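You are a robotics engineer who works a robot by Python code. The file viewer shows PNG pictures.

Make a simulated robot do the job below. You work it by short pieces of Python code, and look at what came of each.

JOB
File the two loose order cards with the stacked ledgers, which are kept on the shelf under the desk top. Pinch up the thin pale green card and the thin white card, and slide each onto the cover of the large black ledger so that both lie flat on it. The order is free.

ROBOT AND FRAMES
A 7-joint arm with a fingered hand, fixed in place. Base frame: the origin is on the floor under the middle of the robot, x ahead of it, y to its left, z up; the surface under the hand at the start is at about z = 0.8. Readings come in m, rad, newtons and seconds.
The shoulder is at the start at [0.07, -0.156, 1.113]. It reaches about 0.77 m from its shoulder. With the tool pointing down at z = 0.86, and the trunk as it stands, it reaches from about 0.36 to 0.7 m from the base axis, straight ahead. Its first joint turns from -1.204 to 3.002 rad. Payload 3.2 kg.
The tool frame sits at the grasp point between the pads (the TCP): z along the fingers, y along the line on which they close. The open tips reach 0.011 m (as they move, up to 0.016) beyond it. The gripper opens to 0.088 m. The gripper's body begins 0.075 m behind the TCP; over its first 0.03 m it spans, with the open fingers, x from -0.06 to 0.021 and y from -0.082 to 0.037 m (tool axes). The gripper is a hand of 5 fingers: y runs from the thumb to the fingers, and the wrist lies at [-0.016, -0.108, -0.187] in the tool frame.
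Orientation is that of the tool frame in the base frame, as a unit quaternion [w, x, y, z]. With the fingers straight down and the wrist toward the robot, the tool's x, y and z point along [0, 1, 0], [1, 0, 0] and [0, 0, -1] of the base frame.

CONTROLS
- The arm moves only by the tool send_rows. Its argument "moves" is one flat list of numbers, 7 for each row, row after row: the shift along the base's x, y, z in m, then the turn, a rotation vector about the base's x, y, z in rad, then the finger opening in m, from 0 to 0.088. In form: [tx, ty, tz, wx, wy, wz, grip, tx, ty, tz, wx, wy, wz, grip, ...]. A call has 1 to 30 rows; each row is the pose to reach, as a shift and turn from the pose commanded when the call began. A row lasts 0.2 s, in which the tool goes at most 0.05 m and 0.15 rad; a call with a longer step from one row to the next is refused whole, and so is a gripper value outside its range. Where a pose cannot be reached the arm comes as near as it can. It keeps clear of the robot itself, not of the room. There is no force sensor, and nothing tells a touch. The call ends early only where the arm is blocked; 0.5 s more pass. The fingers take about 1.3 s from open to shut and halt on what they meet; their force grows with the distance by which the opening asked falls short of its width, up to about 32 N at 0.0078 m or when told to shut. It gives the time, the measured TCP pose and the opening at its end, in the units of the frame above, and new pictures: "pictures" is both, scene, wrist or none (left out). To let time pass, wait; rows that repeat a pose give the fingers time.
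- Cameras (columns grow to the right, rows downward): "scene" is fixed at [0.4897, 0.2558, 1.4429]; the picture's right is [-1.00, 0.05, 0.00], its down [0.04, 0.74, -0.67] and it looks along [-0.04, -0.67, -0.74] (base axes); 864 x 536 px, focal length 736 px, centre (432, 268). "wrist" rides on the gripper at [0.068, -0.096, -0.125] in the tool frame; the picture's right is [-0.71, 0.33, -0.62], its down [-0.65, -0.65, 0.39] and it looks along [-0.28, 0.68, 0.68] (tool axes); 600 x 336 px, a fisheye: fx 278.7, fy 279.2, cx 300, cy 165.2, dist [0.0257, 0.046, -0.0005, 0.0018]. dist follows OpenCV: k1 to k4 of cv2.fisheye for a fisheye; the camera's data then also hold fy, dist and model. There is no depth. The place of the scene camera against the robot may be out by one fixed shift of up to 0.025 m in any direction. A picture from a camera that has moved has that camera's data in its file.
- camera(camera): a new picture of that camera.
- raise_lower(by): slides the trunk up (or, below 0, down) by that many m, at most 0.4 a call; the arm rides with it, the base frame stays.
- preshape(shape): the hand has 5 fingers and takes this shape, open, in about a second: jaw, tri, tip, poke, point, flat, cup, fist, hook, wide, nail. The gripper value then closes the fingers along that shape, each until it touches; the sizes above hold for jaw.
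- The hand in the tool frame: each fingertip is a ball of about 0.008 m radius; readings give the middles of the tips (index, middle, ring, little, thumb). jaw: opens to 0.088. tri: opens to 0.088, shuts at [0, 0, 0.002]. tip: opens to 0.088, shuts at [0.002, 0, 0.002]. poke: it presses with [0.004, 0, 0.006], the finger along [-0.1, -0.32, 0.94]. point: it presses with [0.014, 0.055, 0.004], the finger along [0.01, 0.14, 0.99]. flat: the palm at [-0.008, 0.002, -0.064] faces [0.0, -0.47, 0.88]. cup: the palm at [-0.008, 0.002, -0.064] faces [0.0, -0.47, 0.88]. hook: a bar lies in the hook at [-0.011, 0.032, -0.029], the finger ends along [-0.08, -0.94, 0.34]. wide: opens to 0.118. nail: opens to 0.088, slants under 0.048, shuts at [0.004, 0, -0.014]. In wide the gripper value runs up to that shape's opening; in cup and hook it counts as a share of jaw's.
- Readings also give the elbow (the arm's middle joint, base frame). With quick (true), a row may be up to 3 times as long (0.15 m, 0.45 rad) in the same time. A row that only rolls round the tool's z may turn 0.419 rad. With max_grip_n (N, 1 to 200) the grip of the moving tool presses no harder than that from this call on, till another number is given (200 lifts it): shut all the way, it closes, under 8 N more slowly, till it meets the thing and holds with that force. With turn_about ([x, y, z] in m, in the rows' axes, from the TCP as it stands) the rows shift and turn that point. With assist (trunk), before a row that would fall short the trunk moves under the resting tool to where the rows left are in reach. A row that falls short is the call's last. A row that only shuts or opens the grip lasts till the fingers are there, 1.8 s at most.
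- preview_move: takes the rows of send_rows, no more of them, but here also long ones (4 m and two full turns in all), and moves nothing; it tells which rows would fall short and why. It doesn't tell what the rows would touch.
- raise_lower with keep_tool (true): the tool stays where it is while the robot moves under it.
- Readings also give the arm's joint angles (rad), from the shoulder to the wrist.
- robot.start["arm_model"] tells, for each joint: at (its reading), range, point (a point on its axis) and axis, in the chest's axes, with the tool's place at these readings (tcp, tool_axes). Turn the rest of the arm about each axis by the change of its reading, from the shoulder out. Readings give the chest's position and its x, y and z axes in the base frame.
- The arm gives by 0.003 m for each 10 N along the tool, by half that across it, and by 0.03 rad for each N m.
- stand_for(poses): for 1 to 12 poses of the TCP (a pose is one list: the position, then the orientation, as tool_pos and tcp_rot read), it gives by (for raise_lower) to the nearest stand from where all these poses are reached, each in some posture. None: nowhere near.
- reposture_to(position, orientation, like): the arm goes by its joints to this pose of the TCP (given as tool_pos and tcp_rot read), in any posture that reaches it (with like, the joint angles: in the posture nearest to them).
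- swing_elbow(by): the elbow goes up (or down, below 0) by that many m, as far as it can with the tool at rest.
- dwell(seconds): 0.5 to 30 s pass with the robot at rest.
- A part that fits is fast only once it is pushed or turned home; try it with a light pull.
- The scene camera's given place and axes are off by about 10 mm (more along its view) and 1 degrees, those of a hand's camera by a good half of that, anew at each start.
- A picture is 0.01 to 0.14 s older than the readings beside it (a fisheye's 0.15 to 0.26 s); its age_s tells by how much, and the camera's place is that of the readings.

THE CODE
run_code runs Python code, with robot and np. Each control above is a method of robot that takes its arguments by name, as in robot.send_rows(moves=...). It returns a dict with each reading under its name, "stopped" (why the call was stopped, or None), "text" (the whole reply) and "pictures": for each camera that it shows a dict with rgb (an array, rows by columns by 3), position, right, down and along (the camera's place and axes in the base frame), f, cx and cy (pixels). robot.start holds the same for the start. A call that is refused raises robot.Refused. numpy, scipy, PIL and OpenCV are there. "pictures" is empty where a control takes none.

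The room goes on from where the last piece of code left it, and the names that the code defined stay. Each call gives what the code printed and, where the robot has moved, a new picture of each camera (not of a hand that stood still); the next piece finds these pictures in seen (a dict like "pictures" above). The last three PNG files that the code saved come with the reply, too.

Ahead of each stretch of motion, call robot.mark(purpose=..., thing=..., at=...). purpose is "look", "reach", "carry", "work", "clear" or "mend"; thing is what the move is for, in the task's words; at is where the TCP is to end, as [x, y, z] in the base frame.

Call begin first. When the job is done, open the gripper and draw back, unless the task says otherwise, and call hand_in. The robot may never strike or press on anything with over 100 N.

Request:
begin()

```text
The code runs in /workdir/runs/start0.
clock: 0.0
tool_pos: [0.5126, -0.1824, 1.0135]
tcp_rot: [0.0, 0.707, 0.707, 0.0]
gripper_width: 0.0881
shape: jaw
fingertips: [[0.0084, 0.0494, -0.0011], [-0.0099, 0.0521, 0.0033], [-0.0281, 0.0511, -0.001], [-0.0454, 0.0467, -0.0196], [-0.0006, -0.0518, 0.0019]]
joint angles: [2.96, 0.056, -0.106, 2.0, 0.133, -0.318, -0.239]
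elbow: [0.1399, -0.1709, 1.3528]
trunk travel left (down, up): [-0.738, 0.102]
chest position: [0.0007, -0.0006, 1.1125]
chest axes: [[1.0, 0.0002, -0.0005], [-0.0002, 1.0, 0.001], [0.0005, -0.001, 1.0]]
at 0 s; pictures: scene, wrist
```

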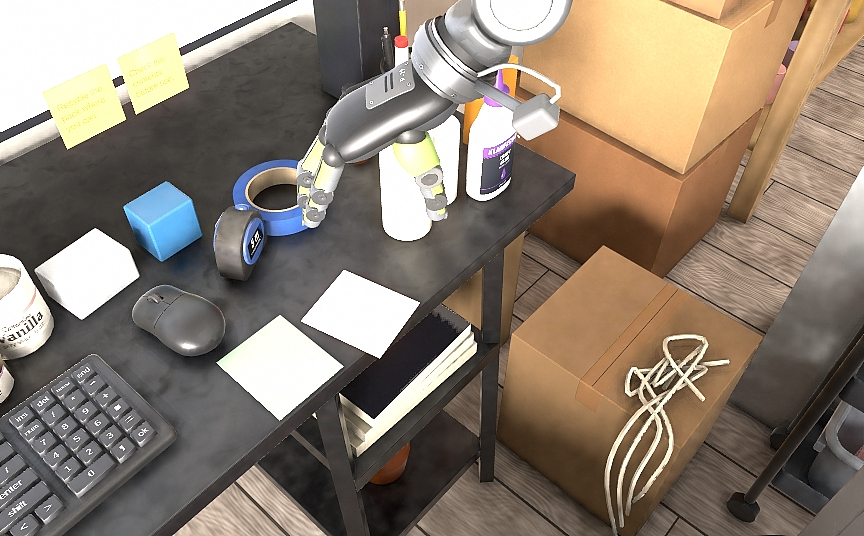

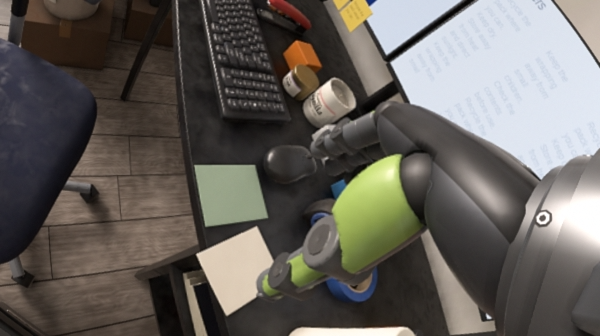

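```python
from PIL import Image
import cv2, json
s=robot.start
for k,v in s.items():
    if k!='pictures': print(k, v)
for n,p in s['pictures'].items():
    print(n,{k:(v if k!='rgb' else v.shape) for k,v in p.items()})
sc=s['pictures']['scene']; wr=s['pictures']['wrist']
Image.fromarray(sc['rgb']).crop((200,220,560,536)).resize((1440,1264),Image.LANCZOS).save('a.png')
Image.fromarray(wr['rgb']).crop((100,100,400,336)).resize((1200,944),Image.LANCZOS).save('b.png')
```

```text
stopped None
text clock: 0.0
tool_pos: [0.5126, -0.1824, 1.0135]
tcp_rot: [0.0, 0.707, 0.707, 0.0]
gripper_width: 0.0881
shape: jaw
fingertips: [[0.0084, 0.0494, -0.0011], [-0.0099, 0.0521, 0.0033], [-0.0281, 0.0511, -0.001], [-0.0454, 0.0467, -0.0196], [-0.0006, -0.0518, 0.0019]]
joint angles: [2.96, 0.056, -0.106, 2.0, 0.133, -0.318, -0.239]
elbow: [0.1399, -0.1709, 1.3528]
trunk travel left (down, up): [-0.738, 0.102]
chest position: [0.0007, -0.0006, 1.1125]
chest axes: [[1.0, 0.0002, -0.0005], [-0.0002, 1.0, 0.001], [0.0005, -0.001, 1.0]]
clock 0.0
tool_pos [0.5126, -0.1824, 1.0135]
tcp_rot [0.0, 0.707, 0.707, 0.0]
gripper_width 0.0881
shape jaw
fingertips [[0.0084, 0.0494, -0.0011], [-0.0099, 0.0521, 0.0033], [-0.0281, 0.0511, -0.001], [-0.0454, 0.0467, -0.0196], [-0.0006, -0.0518, 0.0019]]
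joint angles [2.96, 0.056, -0.106, 2.0, 0.133, -0.318, -0.239]
elbow [0.1399, -0.1709, 1.3528]
trunk travel left (down, up) [-0.738, 0.102]
chest position [0.0007, -0.0006, 1.1125]
chest axes [[1.0, 0.0002, -0.0005], [-0.0002, 1.0, 0.001], [0.0005, -0.001, 1.0]]
arm_model {'at': [2.96008, 0.05515, -0.10699, 1.99945, 0.1323, -0.31678, -0.23859], 'range': [[-1.15192, 2.96706], [-0.40143, 2.56563], [-2.56563, 2.56563], [0.03491, 2.51327], [-2.86234, 2.86234], [-2.00713, 2.00713], [-3.00197, 3.00197]], 'point': [[0.0694, -0.089, 0.0004], [0.0694, -0.1546, 0.0004], [0.0828, -0.1586, 0.0737], [0.1416, -0.171, 0.2393], [0.2364, -0.1809, 0.2065], [0.4038, -0.1962, 0.088], [0.4369, -0.1963, 0.0441]], 'axis': [[0.0, -1.0, 0.001], [0.9837, -0.0002, -0.1801], [0.1798, -0.0541, 0.9822], [0.1149, 0.9928, 0.0337], [0.8139, -0.0746, -0.5762], [-0.189, -0.9718, -0.1411], [0.6022, -0.0012, -0.7984]], 'slides': [False, False, False, False, False, False, False], 'tcp': [0.5116, -0.1803, -0.0988], 'tool_axes': [[0.0003, 1.0, -0.0013], [1.0, -0.0003, 0.0004], [0.0004, -0.0013, -1.0]]}
scene {'position': array([0.4897, 0.2558, 1.4429]), 'right': array([-0.9986,  0.0531,  0.    ]), 'down': array([ 0.0393,  0.7384, -0.6732]), 'along': array([-0.0358, -0.6723, -0.7394]), 'f': 736.3, 'cx': 432.0, 'cy': 268.0, 'age_s': 0.108, 'rgb': (536, 864, 3)}
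wrist {'position': array([ 0.4172, -0.1149,  1.1395]), 'right': array([ 0.3337, -0.708 ,  0.6223]), 'down': array([-0.6533, -0.6496, -0.3888]), 'along': array([ 0.6796, -0.2768, -0.6794]), 'f': 278.7, 'cx': 300.0, 'cy': 165.2, 'fy': 279.2, 'dist': array([ 0.0257,  0.046 , -0.0005,  0.0018]), 'model': 'fisheye', 'age_s': 0.186, 'rgb': (336, 600, 3)}
at 0 s; pictures: a.png, b.png
```

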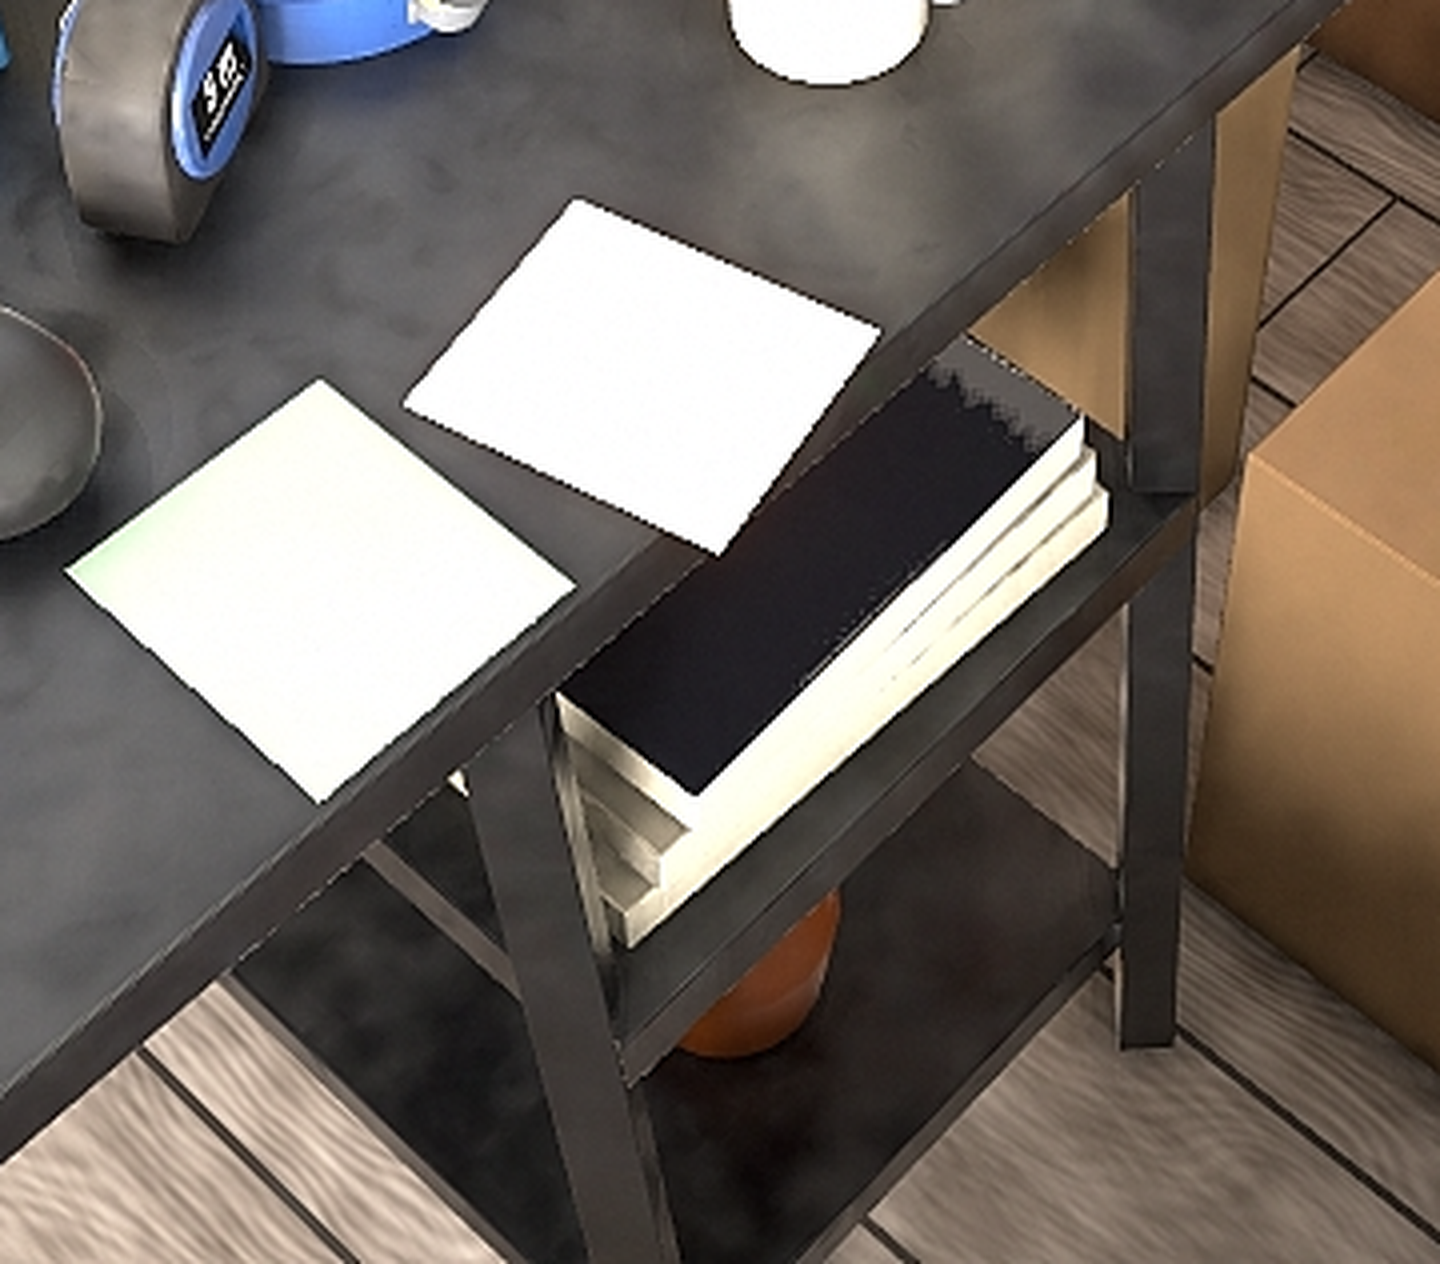

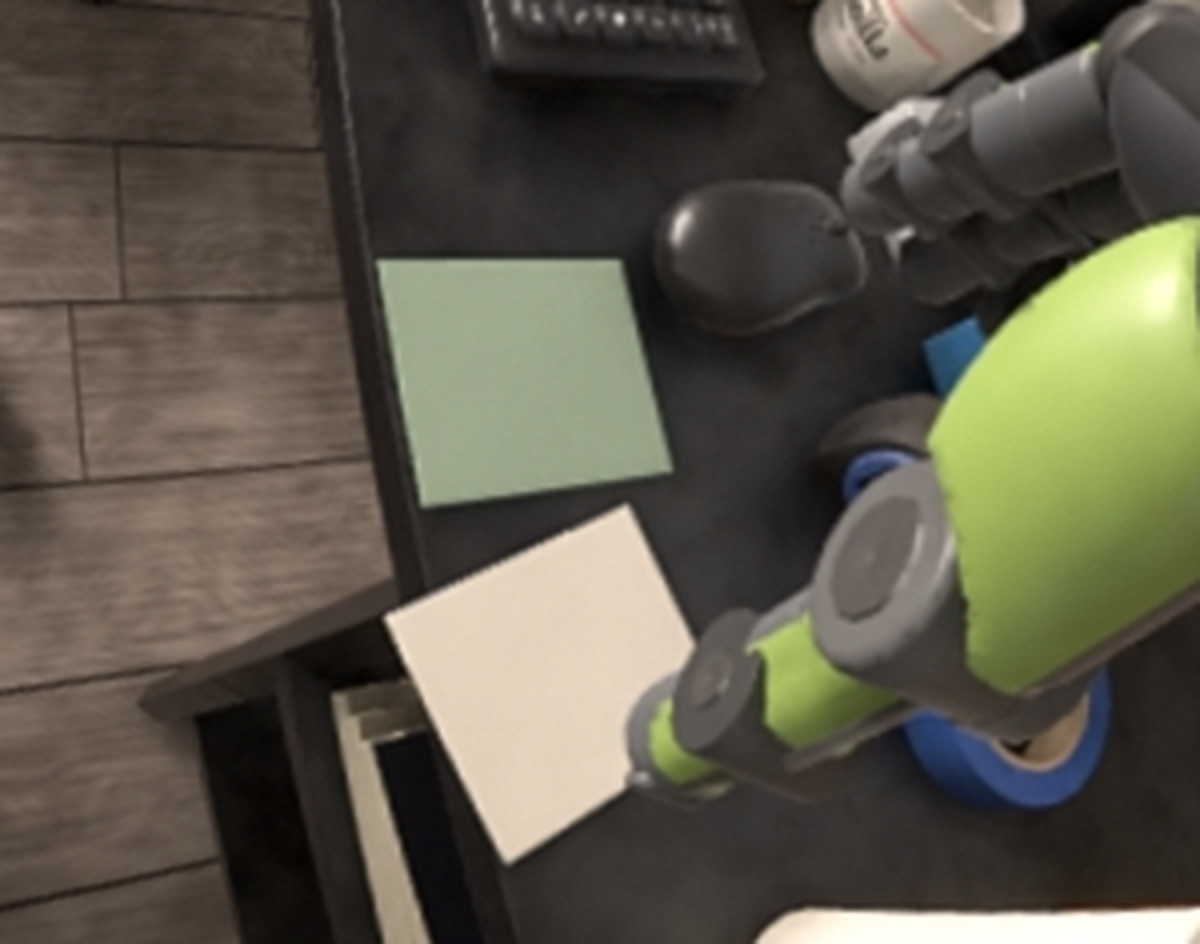

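```python
from scipy.spatial.transform import Rotation as Rot
from scipy.optimize import least_squares
np.set_printoptions(precision=4,suppress=True,linewidth=150)
def Rcam(p): return np.array([p['right'],p['down'],p['along']]).T
def ray(p,u,v):
    if p.get('model')=='fisheye':
        K=np.array([[p['f'],0,p['cx']],[0,p['fy'],p['cy']],[0,0,1]])
        x=(u-p['cx'])/p['f']; y=(v-p['cy'])/p['fy']; td=np.hypot(x,y); th=td; k=p['dist']
        for i in range(30):
            th=td/(1+k[0]*th**2+k[1]*th**4+k[2]*th**6+k[3]*th**8)
        d=np.array([np.sin(th)*x/max(td,1e-9),np.sin(th)*y/max(td,1e-9),np.cos(th)])
    else:
        d=np.array([(u-p['cx'])/p['f'],(v-p['cy'])/p['f'],1.])
    d=Rcam(p)@d
    return np.array(p['position'],float),d/np.linalg.norm(d)
def proj(p,X):
    c=np.linalg.solve(Rcam(p),np.array(X,float)-p['position'])
    if p.get('model')=='fisheye':
        r=np.hypot(c[0],c[1]); th=np.arctan2(r,c[2]); k=p['dist']
        td=th*(1+k[0]*th**2+k[1]*th**4+k[2]*th**6+k[3]*th**8)
        return np.array([p['cx']+p['f']*td*c[0]/r,p['cy']+p['fy']*td*c[1]/r])
    return np.array([p['cx']+p['f']*c[0]/c[2],p['cy']+p['f']*c[1]/c[2]])
def onz(p,u,v,z):
    o,d=ray(p,u,v); return o+d*(z-o[2])/d[2]
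def tri(rs):
    A=np.zeros((3,3));b=np.zeros(3)
    for o,d in rs:
        M=np.eye(3)-np.outer(d,d);A+=M;b+=M@o
    X=np.linalg.solve(A,b)
    return X,[np.linalg.norm(np.cross(X-o,d)) for o,d in rs]
def cp(x,y,ox,oy,k=4): return (ox+x/k-0.5,oy+y/k-0.5)
S=lambda x,y:cp(x,y,200,220); W=lambda x,y:cp(x,y,100,100)
prs={'g1':(S(319,803),W(378,260)),'g2':(S(65,570),W(622,260)),'g3':(S(320,379),W(672,470)),'g4':(S(577,586),W(422,507)),
'w1':(S(403,404),W(628,504)),'w2':(S(720,556),W(385,616)),'w3':(S(881,329),W(508,864)),
'led':(S(698,796),W(374,744))}
for k,(a,b) in prs.items():
    X,e=tri([ray(sc,*a),ray(wr,*b)]); print(k,X,np.round(e,4), onz(sc,*a,0.8), onz(wr,*b,0.8))
ft=np.array(s['fingertips'])
def Rq(q): return Rot.from_quat([q[1],q[2],q[3],q[0]]).as_matrix()
R0=Rq(s['tcp_rot'])
im=sc['rgb'].copy()
im=cv2.resize(im[100:260,260:500],None,fx=6,fy=6,interpolation=cv2.INTER_CUBIC)
for f in ft:
    X=np.array(s['tool_pos'])+R0@f; u=proj(sc,X); print(X,u, proj(wr,X))
    cv2.circle(im,(int((u[0]+.5-260)*6),int((u[1]+.5-100)*6)),5,(255,0,0),-1)
Image.fromarray(im).save('a.png')
im=cv2.resize(wr['rgb'][60:336,200:500],None,fx=4,fy=4,interpolation=cv2.INTER_CUBIC)
for f in ft:
    X=np.array(s['tool_pos'])+R0@f; u=proj(wr,X)
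    cv2.circle(im,(int((u[0]+.5-200)*4),int((u[1]+.5-60)*4)),5,(255,0,0),-1)
Image.fromarray(im).save('b.png')
```

```text
g1 [ 0.6118 -0.1154  0.821 ] [0.0058 0.0058] [ 0.621  -0.1325  0.8   ] [ 0.6183 -0.1125  0.8   ]
g2 [ 0.6823 -0.1855  0.8194] [0.0073 0.0073] [ 0.6942 -0.2066  0.8   ] [ 0.6902 -0.1845  0.8   ]
g3 [ 0.6218 -0.2411  0.8238] [0.0073 0.0073] [ 0.6324 -0.268   0.8   ] [ 0.6297 -0.2445  0.8   ]
g4 [ 0.5516 -0.1721  0.8261] [0.0052 0.0052] [ 0.5588 -0.1943  0.8   ] [ 0.5574 -0.1739  0.8   ]
w1 [ 0.5991 -0.2317  0.8246] [0.0067 0.0067] [ 0.6087 -0.2579  0.8   ] [ 0.6065 -0.2356  0.8   ]
w2 [ 0.5161 -0.1795  0.8274] [0.0044 0.0044] [ 0.5212 -0.2019  0.8   ] [ 0.5202 -0.1829  0.8   ]
w3 [ 0.4725 -0.2431  0.8384] [0.0042 0.0042] [ 0.4752 -0.2778  0.8   ] [ 0.4752 -0.257   0.8   ]
led [ 0.5345 -0.2594  0.5781] [0.0059 0.0059] [ 0.527  -0.1295  0.8   ] [ 0.4848 -0.2007  0.8   ]
[ 0.562  -0.174   1.0146] [315.9499 236.0682] [317.3478 154.5302]
[ 0.5647 -0.1923  1.0102] [314.4828 224.4339] [331.2262 170.7685]
[ 0.5637 -0.2105  1.0145] [316.2216 205.857 ] [350.6633 184.8237]
[ 0.5593 -0.2278  1.0331] [319.9465 175.6879] [382.6055 194.8111]
[ 0.4608 -0.183   1.0116] [438.6173 226.3897] [267.633  291.4223]
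at 0 s; pictures: a.png, b.png
```

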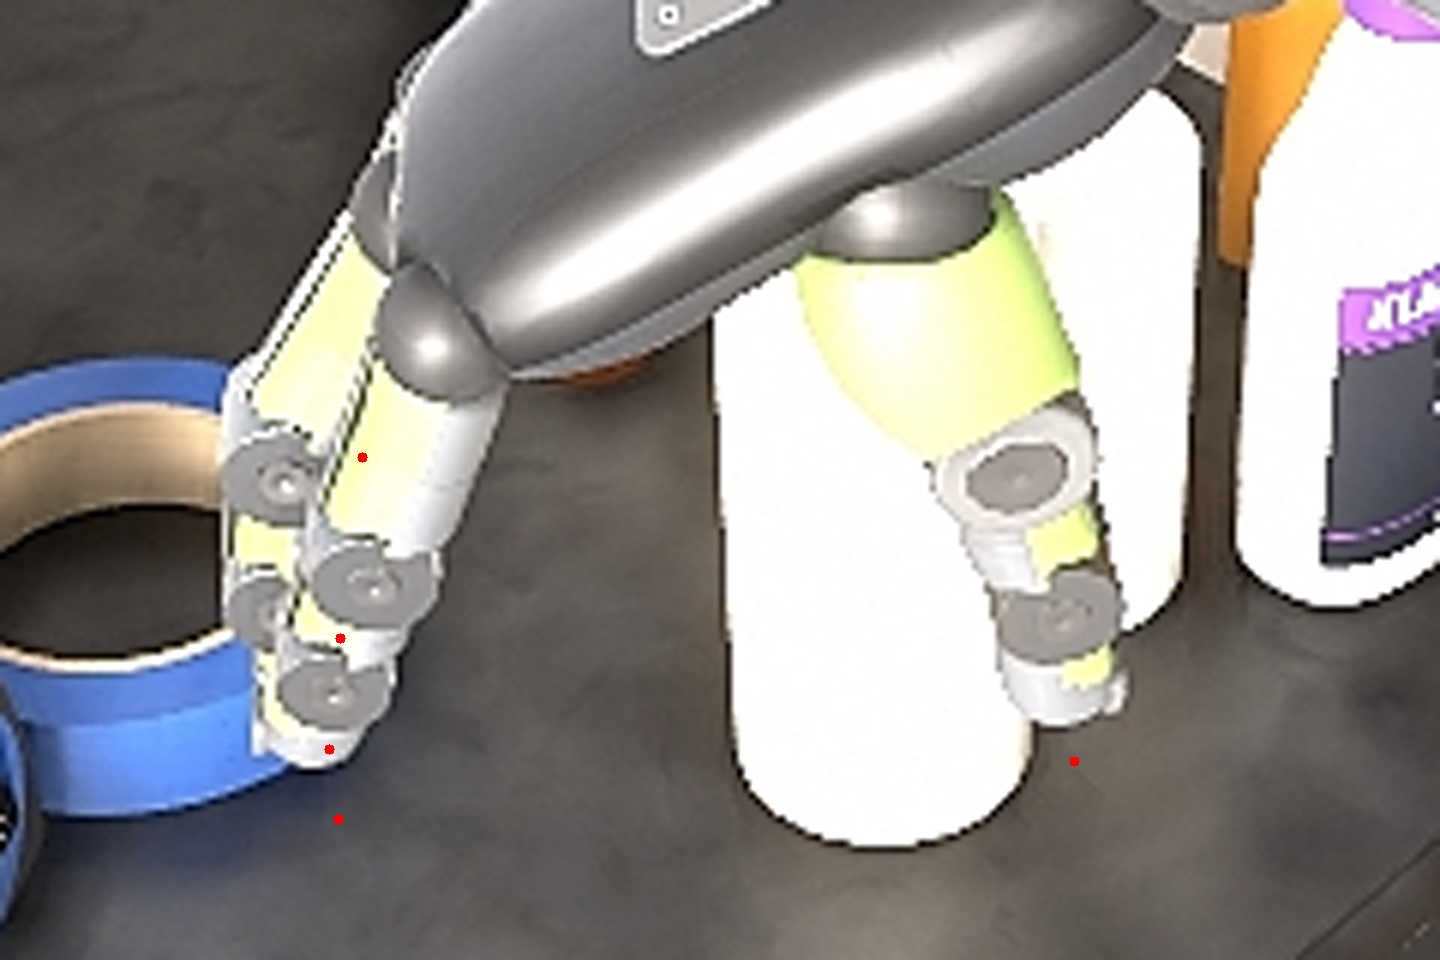

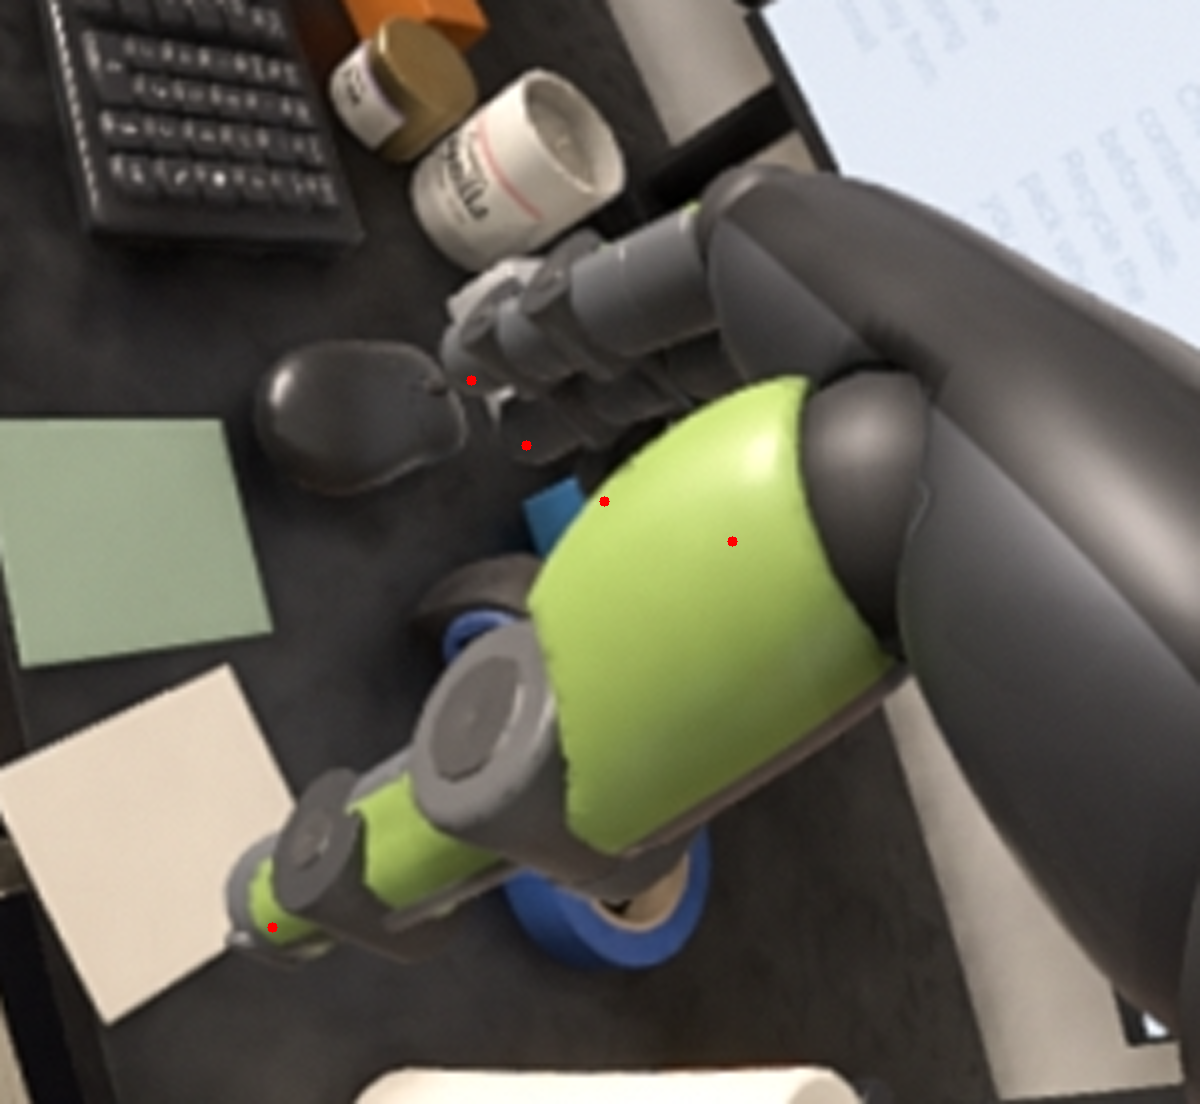

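```python
def show(rgb,box,k,name,gamma=1.0,grid=0,pts=None):
    x0,y0,x1,y1=box
    im=rgb[y0:y1,x0:x1].astype(np.float32)/255
    im=(np.clip(im,0,1)**gamma*255).astype(np.uint8)
    im=cv2.resize(im,None,fx=k,fy=k,interpolation=cv2.INTER_CUBIC)
    if grid:
        for x in range((x0//grid+1)*grid,x1,grid):
            X=int((x+.5-x0)*k); cv2.line(im,(X,0),(X,10),(255,0,0),1); cv2.putText(im,str(x),(X-12,24),0,0.4,(255,0,0),1)
        for y in range((y0//grid+1)*grid,y1,grid):
            Y=int((y+.5-y0)*k); cv2.line(im,(0,Y),(10,Y),(255,0,0),1); cv2.putText(im,str(y),(12,Y+4),0,0.4,(255,0,0),1)
    if pts is not None:
        for u in pts: cv2.circle(im,(int(round((u[0]+.5-x0)*k)),int(round((u[1]+.5-y0)*k))),3,(255,0,0),-1)
    Image.fromarray(im).save(name)
show(sc['rgb'],(0,0,864,536),2,'a.png',0.7,50)
show(wr['rgb'],(0,0,600,336),3,'b.png',0.6,50)
show(sc['rgb'],(290,280,520,500),6,'c.png',0.8,20)
```

```text
at 0 s; pictures: a.png, b.png, c.png
```

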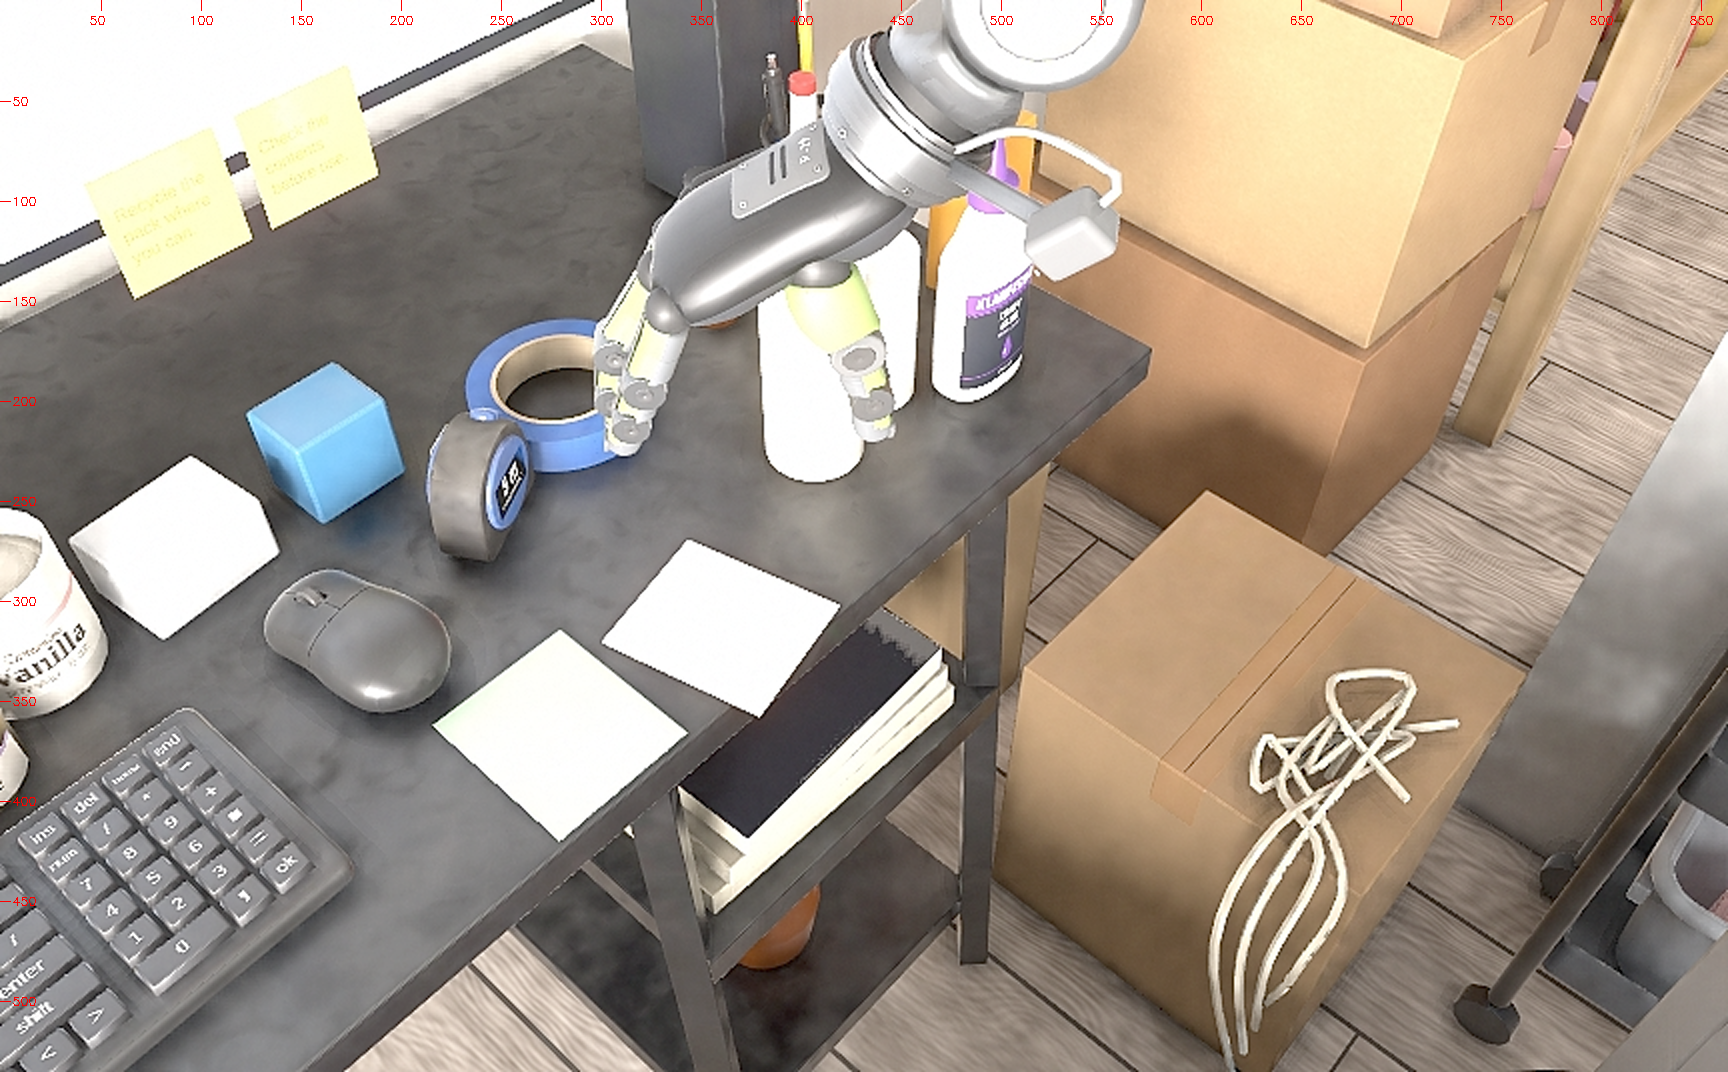

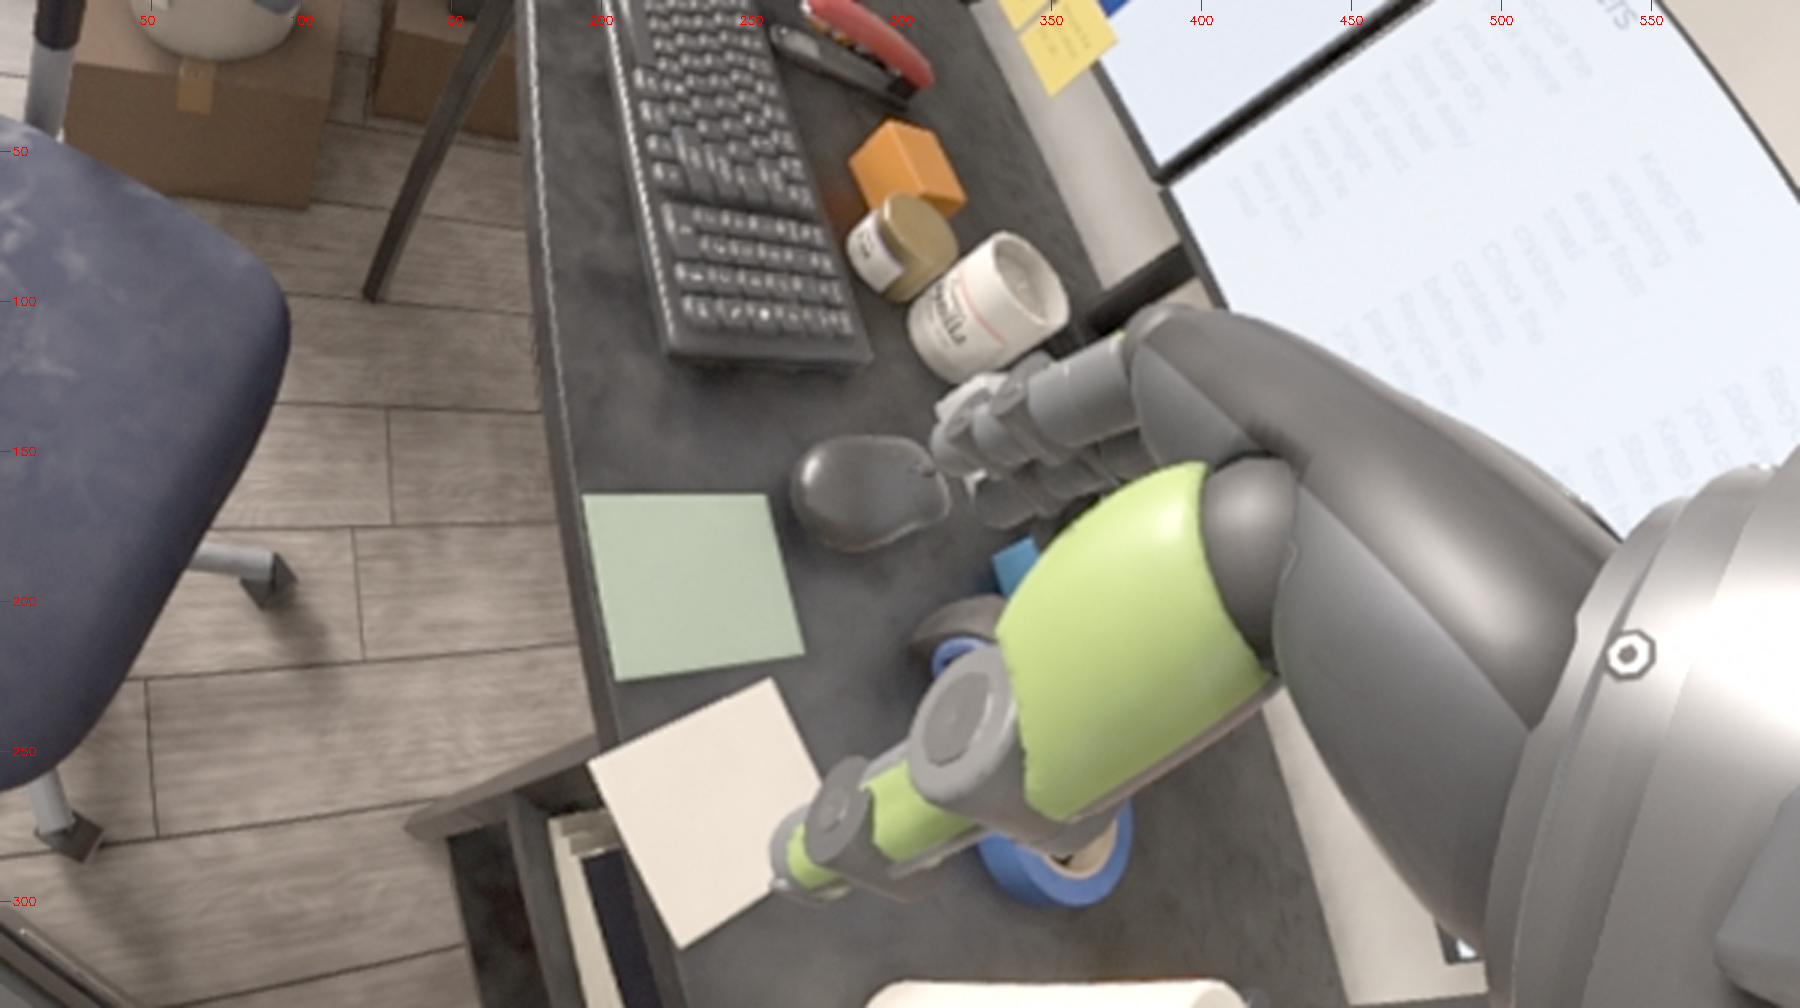

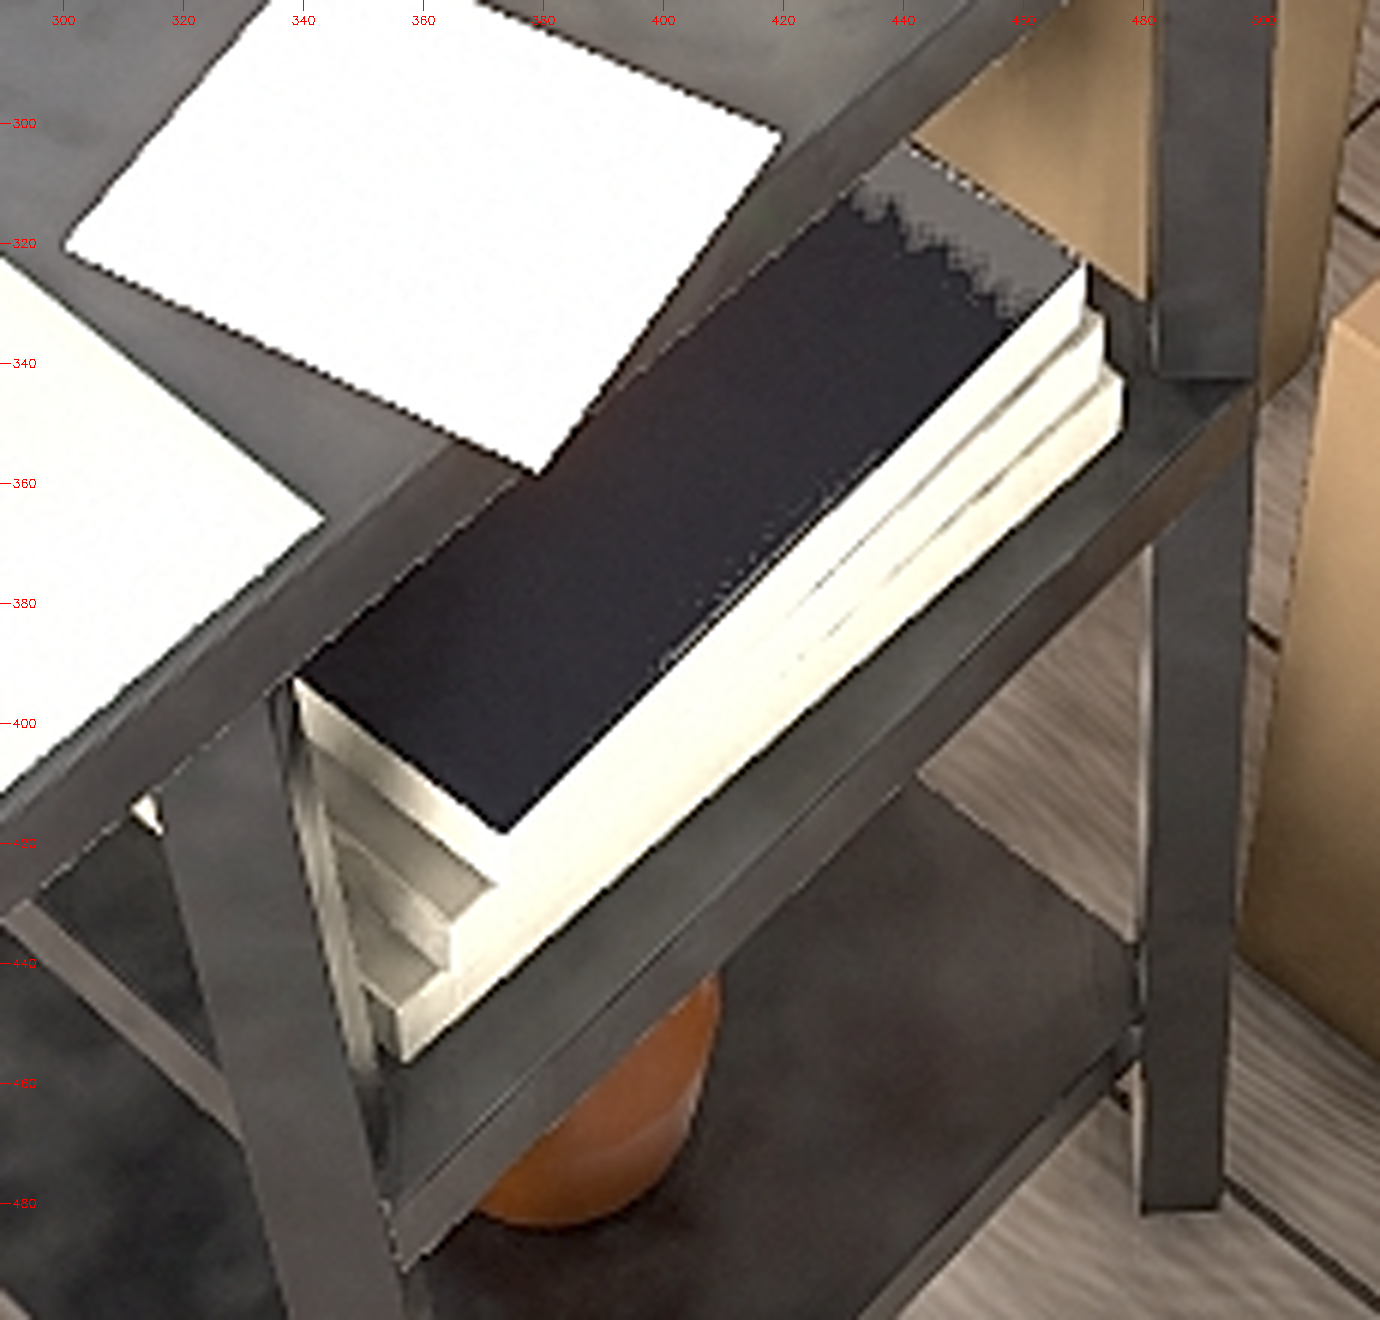

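```python
from scipy.ndimage import map_coordinates, gaussian_filter
def edgepts(rgb,a,b,w=3.0,n=25,trim=0.12,sign=0,sig=0.6):
    g=gaussian_filter(rgb.astype(float).mean(2),sig)
    a=np.array(a,float);b=np.array(b,float);t=(b-a)/np.linalg.norm(b-a);nn=np.array([-t[1],t[0]])
    out=[]
    ss=np.arange(-w,w+.01,0.1)
    for f in np.linspace(trim,1-trim,n):
        c=a+f*(b-a);P=c[None]+ss[:,None]*nn[None]
        v=map_coordinates(g,[P[:,1],P[:,0]],order=3,mode='nearest'); dv=np.gradient(v)
        dv=np.abs(dv) if sign==0 else dv*sign
        i=np.argmax(dv); m=(dv>0.5*dv[i])&(np.abs(ss-ss[i])<1.5)
        out.append(c+nn*np.sum(ss[m]*dv[m])/np.sum(dv[m]))
    return np.array(out)
def plane_of(p,pts):
    D=np.array([ray(p,*u)[1] for u in pts])
    for it in range(3):
        nn=np.linalg.svd(D)[2][-1]; r=np.abs(D@nn); D=D[r<max(2.5*np.median(r),1e-4)+1e-9] if it<2 else D
    return nn
def quad(p,cs,rng=None,w=3.0):
    ns=[]
    for i in range(4):
        a,b=np.array(cs[i],float),np.array(cs[(i+1)%4],float)
        f0,f1=(0,1) if rng is None or rng[i] is None else rng[i]
        ns.append(plane_of(p,edgepts(p['rgb'],a+f0*(b-a),a+f1*(b-a),w=w)))
    out=[]
    for i in range(4):
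        d=np.cross(ns[i-1],ns[i]); d*=np.sign(d@ray(p,*cs[i])[1]); out.append(proj(p,p['position']+d))
    return np.array(out)
gS=quad(sc,[S(319,803),S(65,570),S(320,379),S(577,586)])
wS=quad(sc,[S(403,404),S(720,556),S(881,329),S(577,198)])
gW=quad(wr,[W(378,260),W(622,260),W(672,470),W(422,507)])
wW=quad(wr,[W(628,504),W(385,616),W(508,864),W(745,735)],rng=[None,None,(0,0.45),(0.5,1)])
print(gS,wS,gW,wW,sep='\n')
for nm,p,q in [('gS',sc,gS),('wS',sc,wS),('gW',wr,gW),('wW',wr,wW)]:
    P=np.array([onz(p,*u,0.8) for u in q]); print(nm,P[:,:2].tolist().__class__ and P[:,:2], np.linalg.norm(P-np.roll(P,-1,0),axis=1))
```

```text
[[279.3748 420.1886]
 [215.4976 362.3573]
 [279.4914 314.1909]
 [343.4852 365.9458]]
[[299.8014 320.7352]
 [379.4916 358.3732]
 [420.002  302.1317]
 [343.4572 269.1688]]
[[193.7156 164.4452]
 [254.6012 164.3973]
 [267.7943 217.3969]
 [205.065  226.3739]]
[[256.3828 225.231 ]
 [195.4433 253.5993]
 [225.929  315.9582]
 [282.3398 278.7865]]
gS [[ 0.6209 -0.1325]
 [ 0.6944 -0.2062]
 [ 0.6324 -0.2681]
 [ 0.5591 -0.1944]] [0.104  0.0876 0.104  0.0874]
wS [[ 0.6091 -0.2576]
 [ 0.5212 -0.2021]
 [ 0.4749 -0.2773]
 [ 0.5629 -0.3324]] [0.104  0.0883 0.1039 0.088 ]
gW [[ 0.6181 -0.1122]
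 [ 0.6898 -0.1839]
 [ 0.6294 -0.2452]
 [ 0.5573 -0.174 ]] [0.1014 0.086  0.1013 0.0868]
wW [[ 0.6068 -0.2352]
 [ 0.5199 -0.1826]
 [ 0.4744 -0.2566]
 [ 0.5615 -0.3092]] [0.1016 0.0868 0.1018 0.0868]
at 0 s; pictures: none, as the robot has not moved
```

```python
def corr(p,dt,dr):
    q=dict(p); R=Rot.from_rotvec(dr).as_matrix()@Rcam(p)
    q['position']=np.array(p['position'])+dt; q['right'],q['down'],q['along']=R.T; return q
def rect(c,a,L,Wd,z):
    u=np.array([np.cos(a),np.sin(a),0]);v=np.array([-np.sin(a),np.cos(a),0]);c=np.array([c[0],c[1],z])
    return c,u,v
A2=lambda x,y:cp(x,y,0,0,2); C6=lambda x,y:cp(x,y,290,280,6); B3=lambda x,y:cp(x,y,0,0,3)
vert=[edgepts(sc['rgb'],C6(1250,440),C6(1222,1200),w=2),edgepts(sc['rgb'],A2(1024,672),A2(995,870),w=2),
      edgepts(sc['rgb'],A2(1462,70),A2(1368,342),w=2),edgepts(sc['rgb'],A2(645,850),A2(696,1068),w=2)]
tipsS={0:(313.5,220),4:(437,213)}
tipsW={0:(318,149.5),4:(267.5,288)}
def res(x):
    p=corr(sc,x[0:3],x[3:6]); q=corr(wr,x[6:9],x[9:12]); z=x[12]
    r=list(x[0:3]/0.013)+list(x[3:6]/0.012)+list(x[6:9]/0.004)+list(x[9:12]/0.007)+[(z-0.8)/0.02]
    for a,b in zip(list(gS)+list(wS),list(gW)+list(wW)):
        r+=list((proj(q,onz(p,*a,z))-b)/0.4)
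    for qq in (gS,wS):
        P=np.array([onz(p,*u,z) for u in qq]); r.append((np.linalg.norm(P[0]-P[2])-np.linalg.norm(P[1]-P[3]))/0.0004)
    for v in vert: r.append(plane_of(p,v)[2]/0.004)
    for i,u in tipsS.items(): r+=list((proj(p,np.array(s['tool_pos'])+R0@ft[i])-u)/2.5)
    for i,u in tipsW.items(): r+=list((proj(q,np.array(s['tool_pos'])+R0@ft[i])-u)/3)
    return np.array(r)
x0=np.zeros(13);x0[12]=0.8
o=least_squares(res,x0,x_scale=0.01); print(o.x,np.sqrt(np.diag(np.linalg.inv(o.jac.T@o.jac))),o.fun.round(1),sep='\n')
SC=corr(sc,o.x[0:3],o.x[3:6]); WR=corr(wr,o.x[6:9],o.x[9:12]); zd=o.x[12]
G=np.array([onz(SC,*u,zd) for u in gS]); Wc=np.array([onz(SC,*u,zd) for u in wS]); print(G,Wc)
e1=onz(SC,*A2(1149,351),zd); e2=onz(SC,*S(0,1095),zd); print('edge',e1,e2,np.degrees(np.arctan2(*(e2-e1)[[1,0]])))
print('led',tri([ray(SC,*C6(503,834)),ray(WR,*W(374,744))]))
print('low ledger',tri([ray(SC,*C6(400,1008)),ray(WR,*W(333,692))]))
print('foot',onz(SC,*C6(1143,1213),0),onz(SC,*C6(1222,1208),0),onz(WR,*B3(410,828),0))
bb=onz(SC,*A2(995,877),0);print('box bottom',bb)
o_,d_=ray(SC,*A2(1025,666)); t=np.linalg.norm(bb[:2]-o_[:2])/np.linalg.norm(d_[:2]); zb=(o_+t*d_)[2]; print('box top',zb,[onz(SC,*A2(*u),zb) for u in [(1025,666),(1207,491),(1523,672),(1310,880)]])
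```

```text
[-0.0074  0.0045 -0.0036  0.0104 -0.0049  0.0088 -0.0014 -0.0011 -0.0033 -0.0064 -0.0088 -0.0036  0.7992]
[0.0032 0.0061 0.0059 0.0025 0.002  0.0061 0.0017 0.0017 0.0022 0.0049 0.0047 0.0057 0.0053]
[-0.6  0.3 -0.3  0.9 -0.4  0.7 -0.4 -0.3 -0.8 -0.9 -1.3 -0.5 -0.   0.   1.   0.8 -0.4  0.7 -0.1 -0.3  0.5  0.4  0.2 -1.3 -0.1 -0.2 -0.6  0.2 -0.7
 -2.1 -0.9  9.1 -4.5  2.9 -0.7  0.   0.5 -0.3 -0.4 -0.4  0.4  0.   0.1]
[[ 0.6187 -0.1165  0.7992]
 [ 0.692  -0.1885  0.7992]
 [ 0.631  -0.2496  0.7992]
 [ 0.5579 -0.1777  0.7992]] [[ 0.6079 -0.2394  0.7992]
 [ 0.5205 -0.1854  0.7992]
 [ 0.4754 -0.2593  0.7992]
 [ 0.5627 -0.3129  0.7992]]
edge [ 0.2666 -0.4639  0.7992] [ 0.6848 -0.0438  0.7992] 45.12694719378521
led (array([ 0.5447, -0.2773,  0.5194]), [np.float64(0.0009174043998649623), np.float64(0.0009174043998650432)])
low ledger (array([ 0.5682, -0.2521,  0.4806]), [np.float64(0.004549142758400534), np.float64(0.004549142758400588)])
foot [ 0.3583 -0.4221  0.    ] [ 0.3308 -0.4226  0.    ] [ 0.556  -0.2033  0.    ]
box bottom [ 0.3126 -0.5209  0.    ]
box top 0.38244000272974454 [array([ 0.3095, -0.5202,  0.3824]), array([ 0.105 , -0.7255,  0.3824]), array([-0.1306, -0.4927,  0.3824]), array([ 0.1079, -0.299 ,  0.3824])]
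at 0 s; pictures: none, as the robot has not moved
```

```python
ang=np.radians(45.1)
E=np.array([np.cos(ang),np.sin(ang),0]); D=np.array([np.sin(ang),-np.cos(ang),0]); U=np.array([0,0,1.])
O=np.array([0.5,-0.2295,0]); O=O+D*((e1-O)@D)
def toD(X): X=np.array(X)-O; return np.array([X@E,X@D,X@U]).T
def frD(e,d,z): return O+e*E+d*D+z*U
print(O,toD(G),toD(Wc),sep='\n')
def Rtool(pitch,yaw=0,roll=0):
    # pitch: degrees that tool z points below level; yaw about up from the desk's inward direction
    R=np.array([E,U,D]).T
    return Rot.from_rotvec(U*np.radians(yaw)).as_matrix()@R@Rot.from_rotvec([np.radians(pitch),0,0]).as_matrix()@Rot.from_rotvec([0,0,np.radians(roll)]).as_matrix()
print(Rtool(90,45.0-0.1))
def quat(R): q=Rot.from_matrix(R).as_quat(); return [q[3],q[0],q[1],q[2]]
def onD(p,u,v,d):
    o_,d_=ray(p,u,v); t=(d-(o_-O)@D)/(d_@D); return toD(o_+t*d_)
for d in (0.02,0.04,0.06,0.08):
    print(d,'shelf',onD(SC,*C6(1250,385),d),onD(SC,*C6(395,1235),d),'ledger',onD(SC,*C6(503,834),d),onD(SC,*C6(1086,264),d))
print('desk under',onD(SC,*A2(1146,381),0.0))
poses={'dragW':(frD(0.02,0.02,0.78),Rtool(45)),'pinchW':(frD(0.02,-0.02,0.80),Rtool(0)),'pinchG':(frD(0.12,-0.02,0.80),Rtool(0)),
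'out':(frD(0.02,-0.12,0.81),Rtool(0)),'low':(frD(-0.05,-0.05,0.56),Rtool(0)),'place':(frD(-0.08,0.04,0.54),Rtool(0)),'push':(frD(-0.08,0.08,0.54),Rtool(45))}
for k,(p,R) in poses.items(): print(k,p,robot.stand_for(poses=[list(p)+quat(R)])['text'])
print(robot.stand_for(poses=[list(p)+quat(R) for p,R in poses.values()]))
def rows_from(p0,R0_,wps):
    m=[]
    for p,R,g in wps: m+=list(np.array(p)-p0)+list(Rot.from_matrix(R@R0_.T).as_rotvec())+[g]
    return [float(v) for v in m]
print(robot.preview_move(moves=rows_from(np.array(s['tool_pos']),R0,[(p,R,0.05) for p,R in poses.values()])))
```

```text
[ 0.5001 -0.2296  0.    ]
[[0.1638 0.0042 0.7992]
 [0.1645 0.1069 0.7992]
 [0.0782 0.1069 0.7992]
 [0.0776 0.0043 0.7992]]
[[ 0.0691  0.0833  0.7992]
 [ 0.0457 -0.0167  0.7992]
 [-0.0385  0.0035  0.7992]
 [-0.0148  0.1032  0.7992]]
[[ 0.  1.  0.]
 [ 1. -0. -0.]
 [ 0.  0. -1.]]
0.02 shelf [-0.2254  0.02    0.5133] [0.0794 0.02   0.5003] ledger [0.0346 0.02   0.6195] [-0.1539  0.02    0.6337]
0.04 shelf [-0.255   0.04    0.4643] [0.066  0.04   0.4507] ledger [0.0187 0.04   0.5762] [-0.1797  0.04    0.5911]
0.06 shelf [-0.2846  0.06    0.4154] [0.0525 0.06   0.401 ] ledger [0.0029 0.06   0.5328] [-0.2055  0.06    0.5485]
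0.08 shelf [-0.3141  0.08    0.3664] [0.039  0.08   0.3514] ledger [-0.013   0.08    0.4895] [-0.2313  0.08    0.5059]
desk under [-0.3342 -0.      0.7705]
dragW [ 0.5284 -0.2295  0.78  ] by: 0.0
pinchW [ 0.5    -0.2013  0.8   ] by: -0.1
pinchG [ 0.5706 -0.1305  0.8   ] by: -0.2
out [ 0.4292 -0.1307  0.81  ] by: -0.1
low [ 0.4294 -0.2297  0.56  ] by: -0.3
place [ 0.472  -0.3145  0.54  ] by: -0.4
push [ 0.5003 -0.3427  0.54  ] by: -0.2
{'stopped': None, 'text': 'by: -0.4', 'by': -0.4, 'pictures': {}}
{'stopped': None, 'text': 'would fall short: row 3, 5, 6, 7 (row 3: the arm is stretched; short by 0.024 m and 0.0 rad; the last pose is in reach with the trunk moved by -0.1 m; with assist the robot looks for a place from which the rows are in reach)\nfingertips at the last pose, as now bent (base frame): [[0.531, -0.36, 0.576], [0.52, -0.376, 0.574], [0.505, -0.386, 0.577], [0.481, -0.388, 0.587], [0.475, -0.317, 0.502]]', 'would fall short': 'row 3, 5, 6, 7 (row 3: the arm is stretched; short by 0.024 m and 0.0 rad; the last pose is in reach with the trunk moved by -0.1 m; with assist the robot looks for a place from which the rows are in reach)', 'fingertips at the last pose, as now bent (base frame)': [[0.531, -0.36, 0.576], [0.52, -0.376, 0.574], [0.505, -0.386, 0.577], [0.481, -0.388, 0.587], [0.475, -0.317, 0.502]], 'pictures': {}}
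at 0 s; pictures: scene, wrist
```

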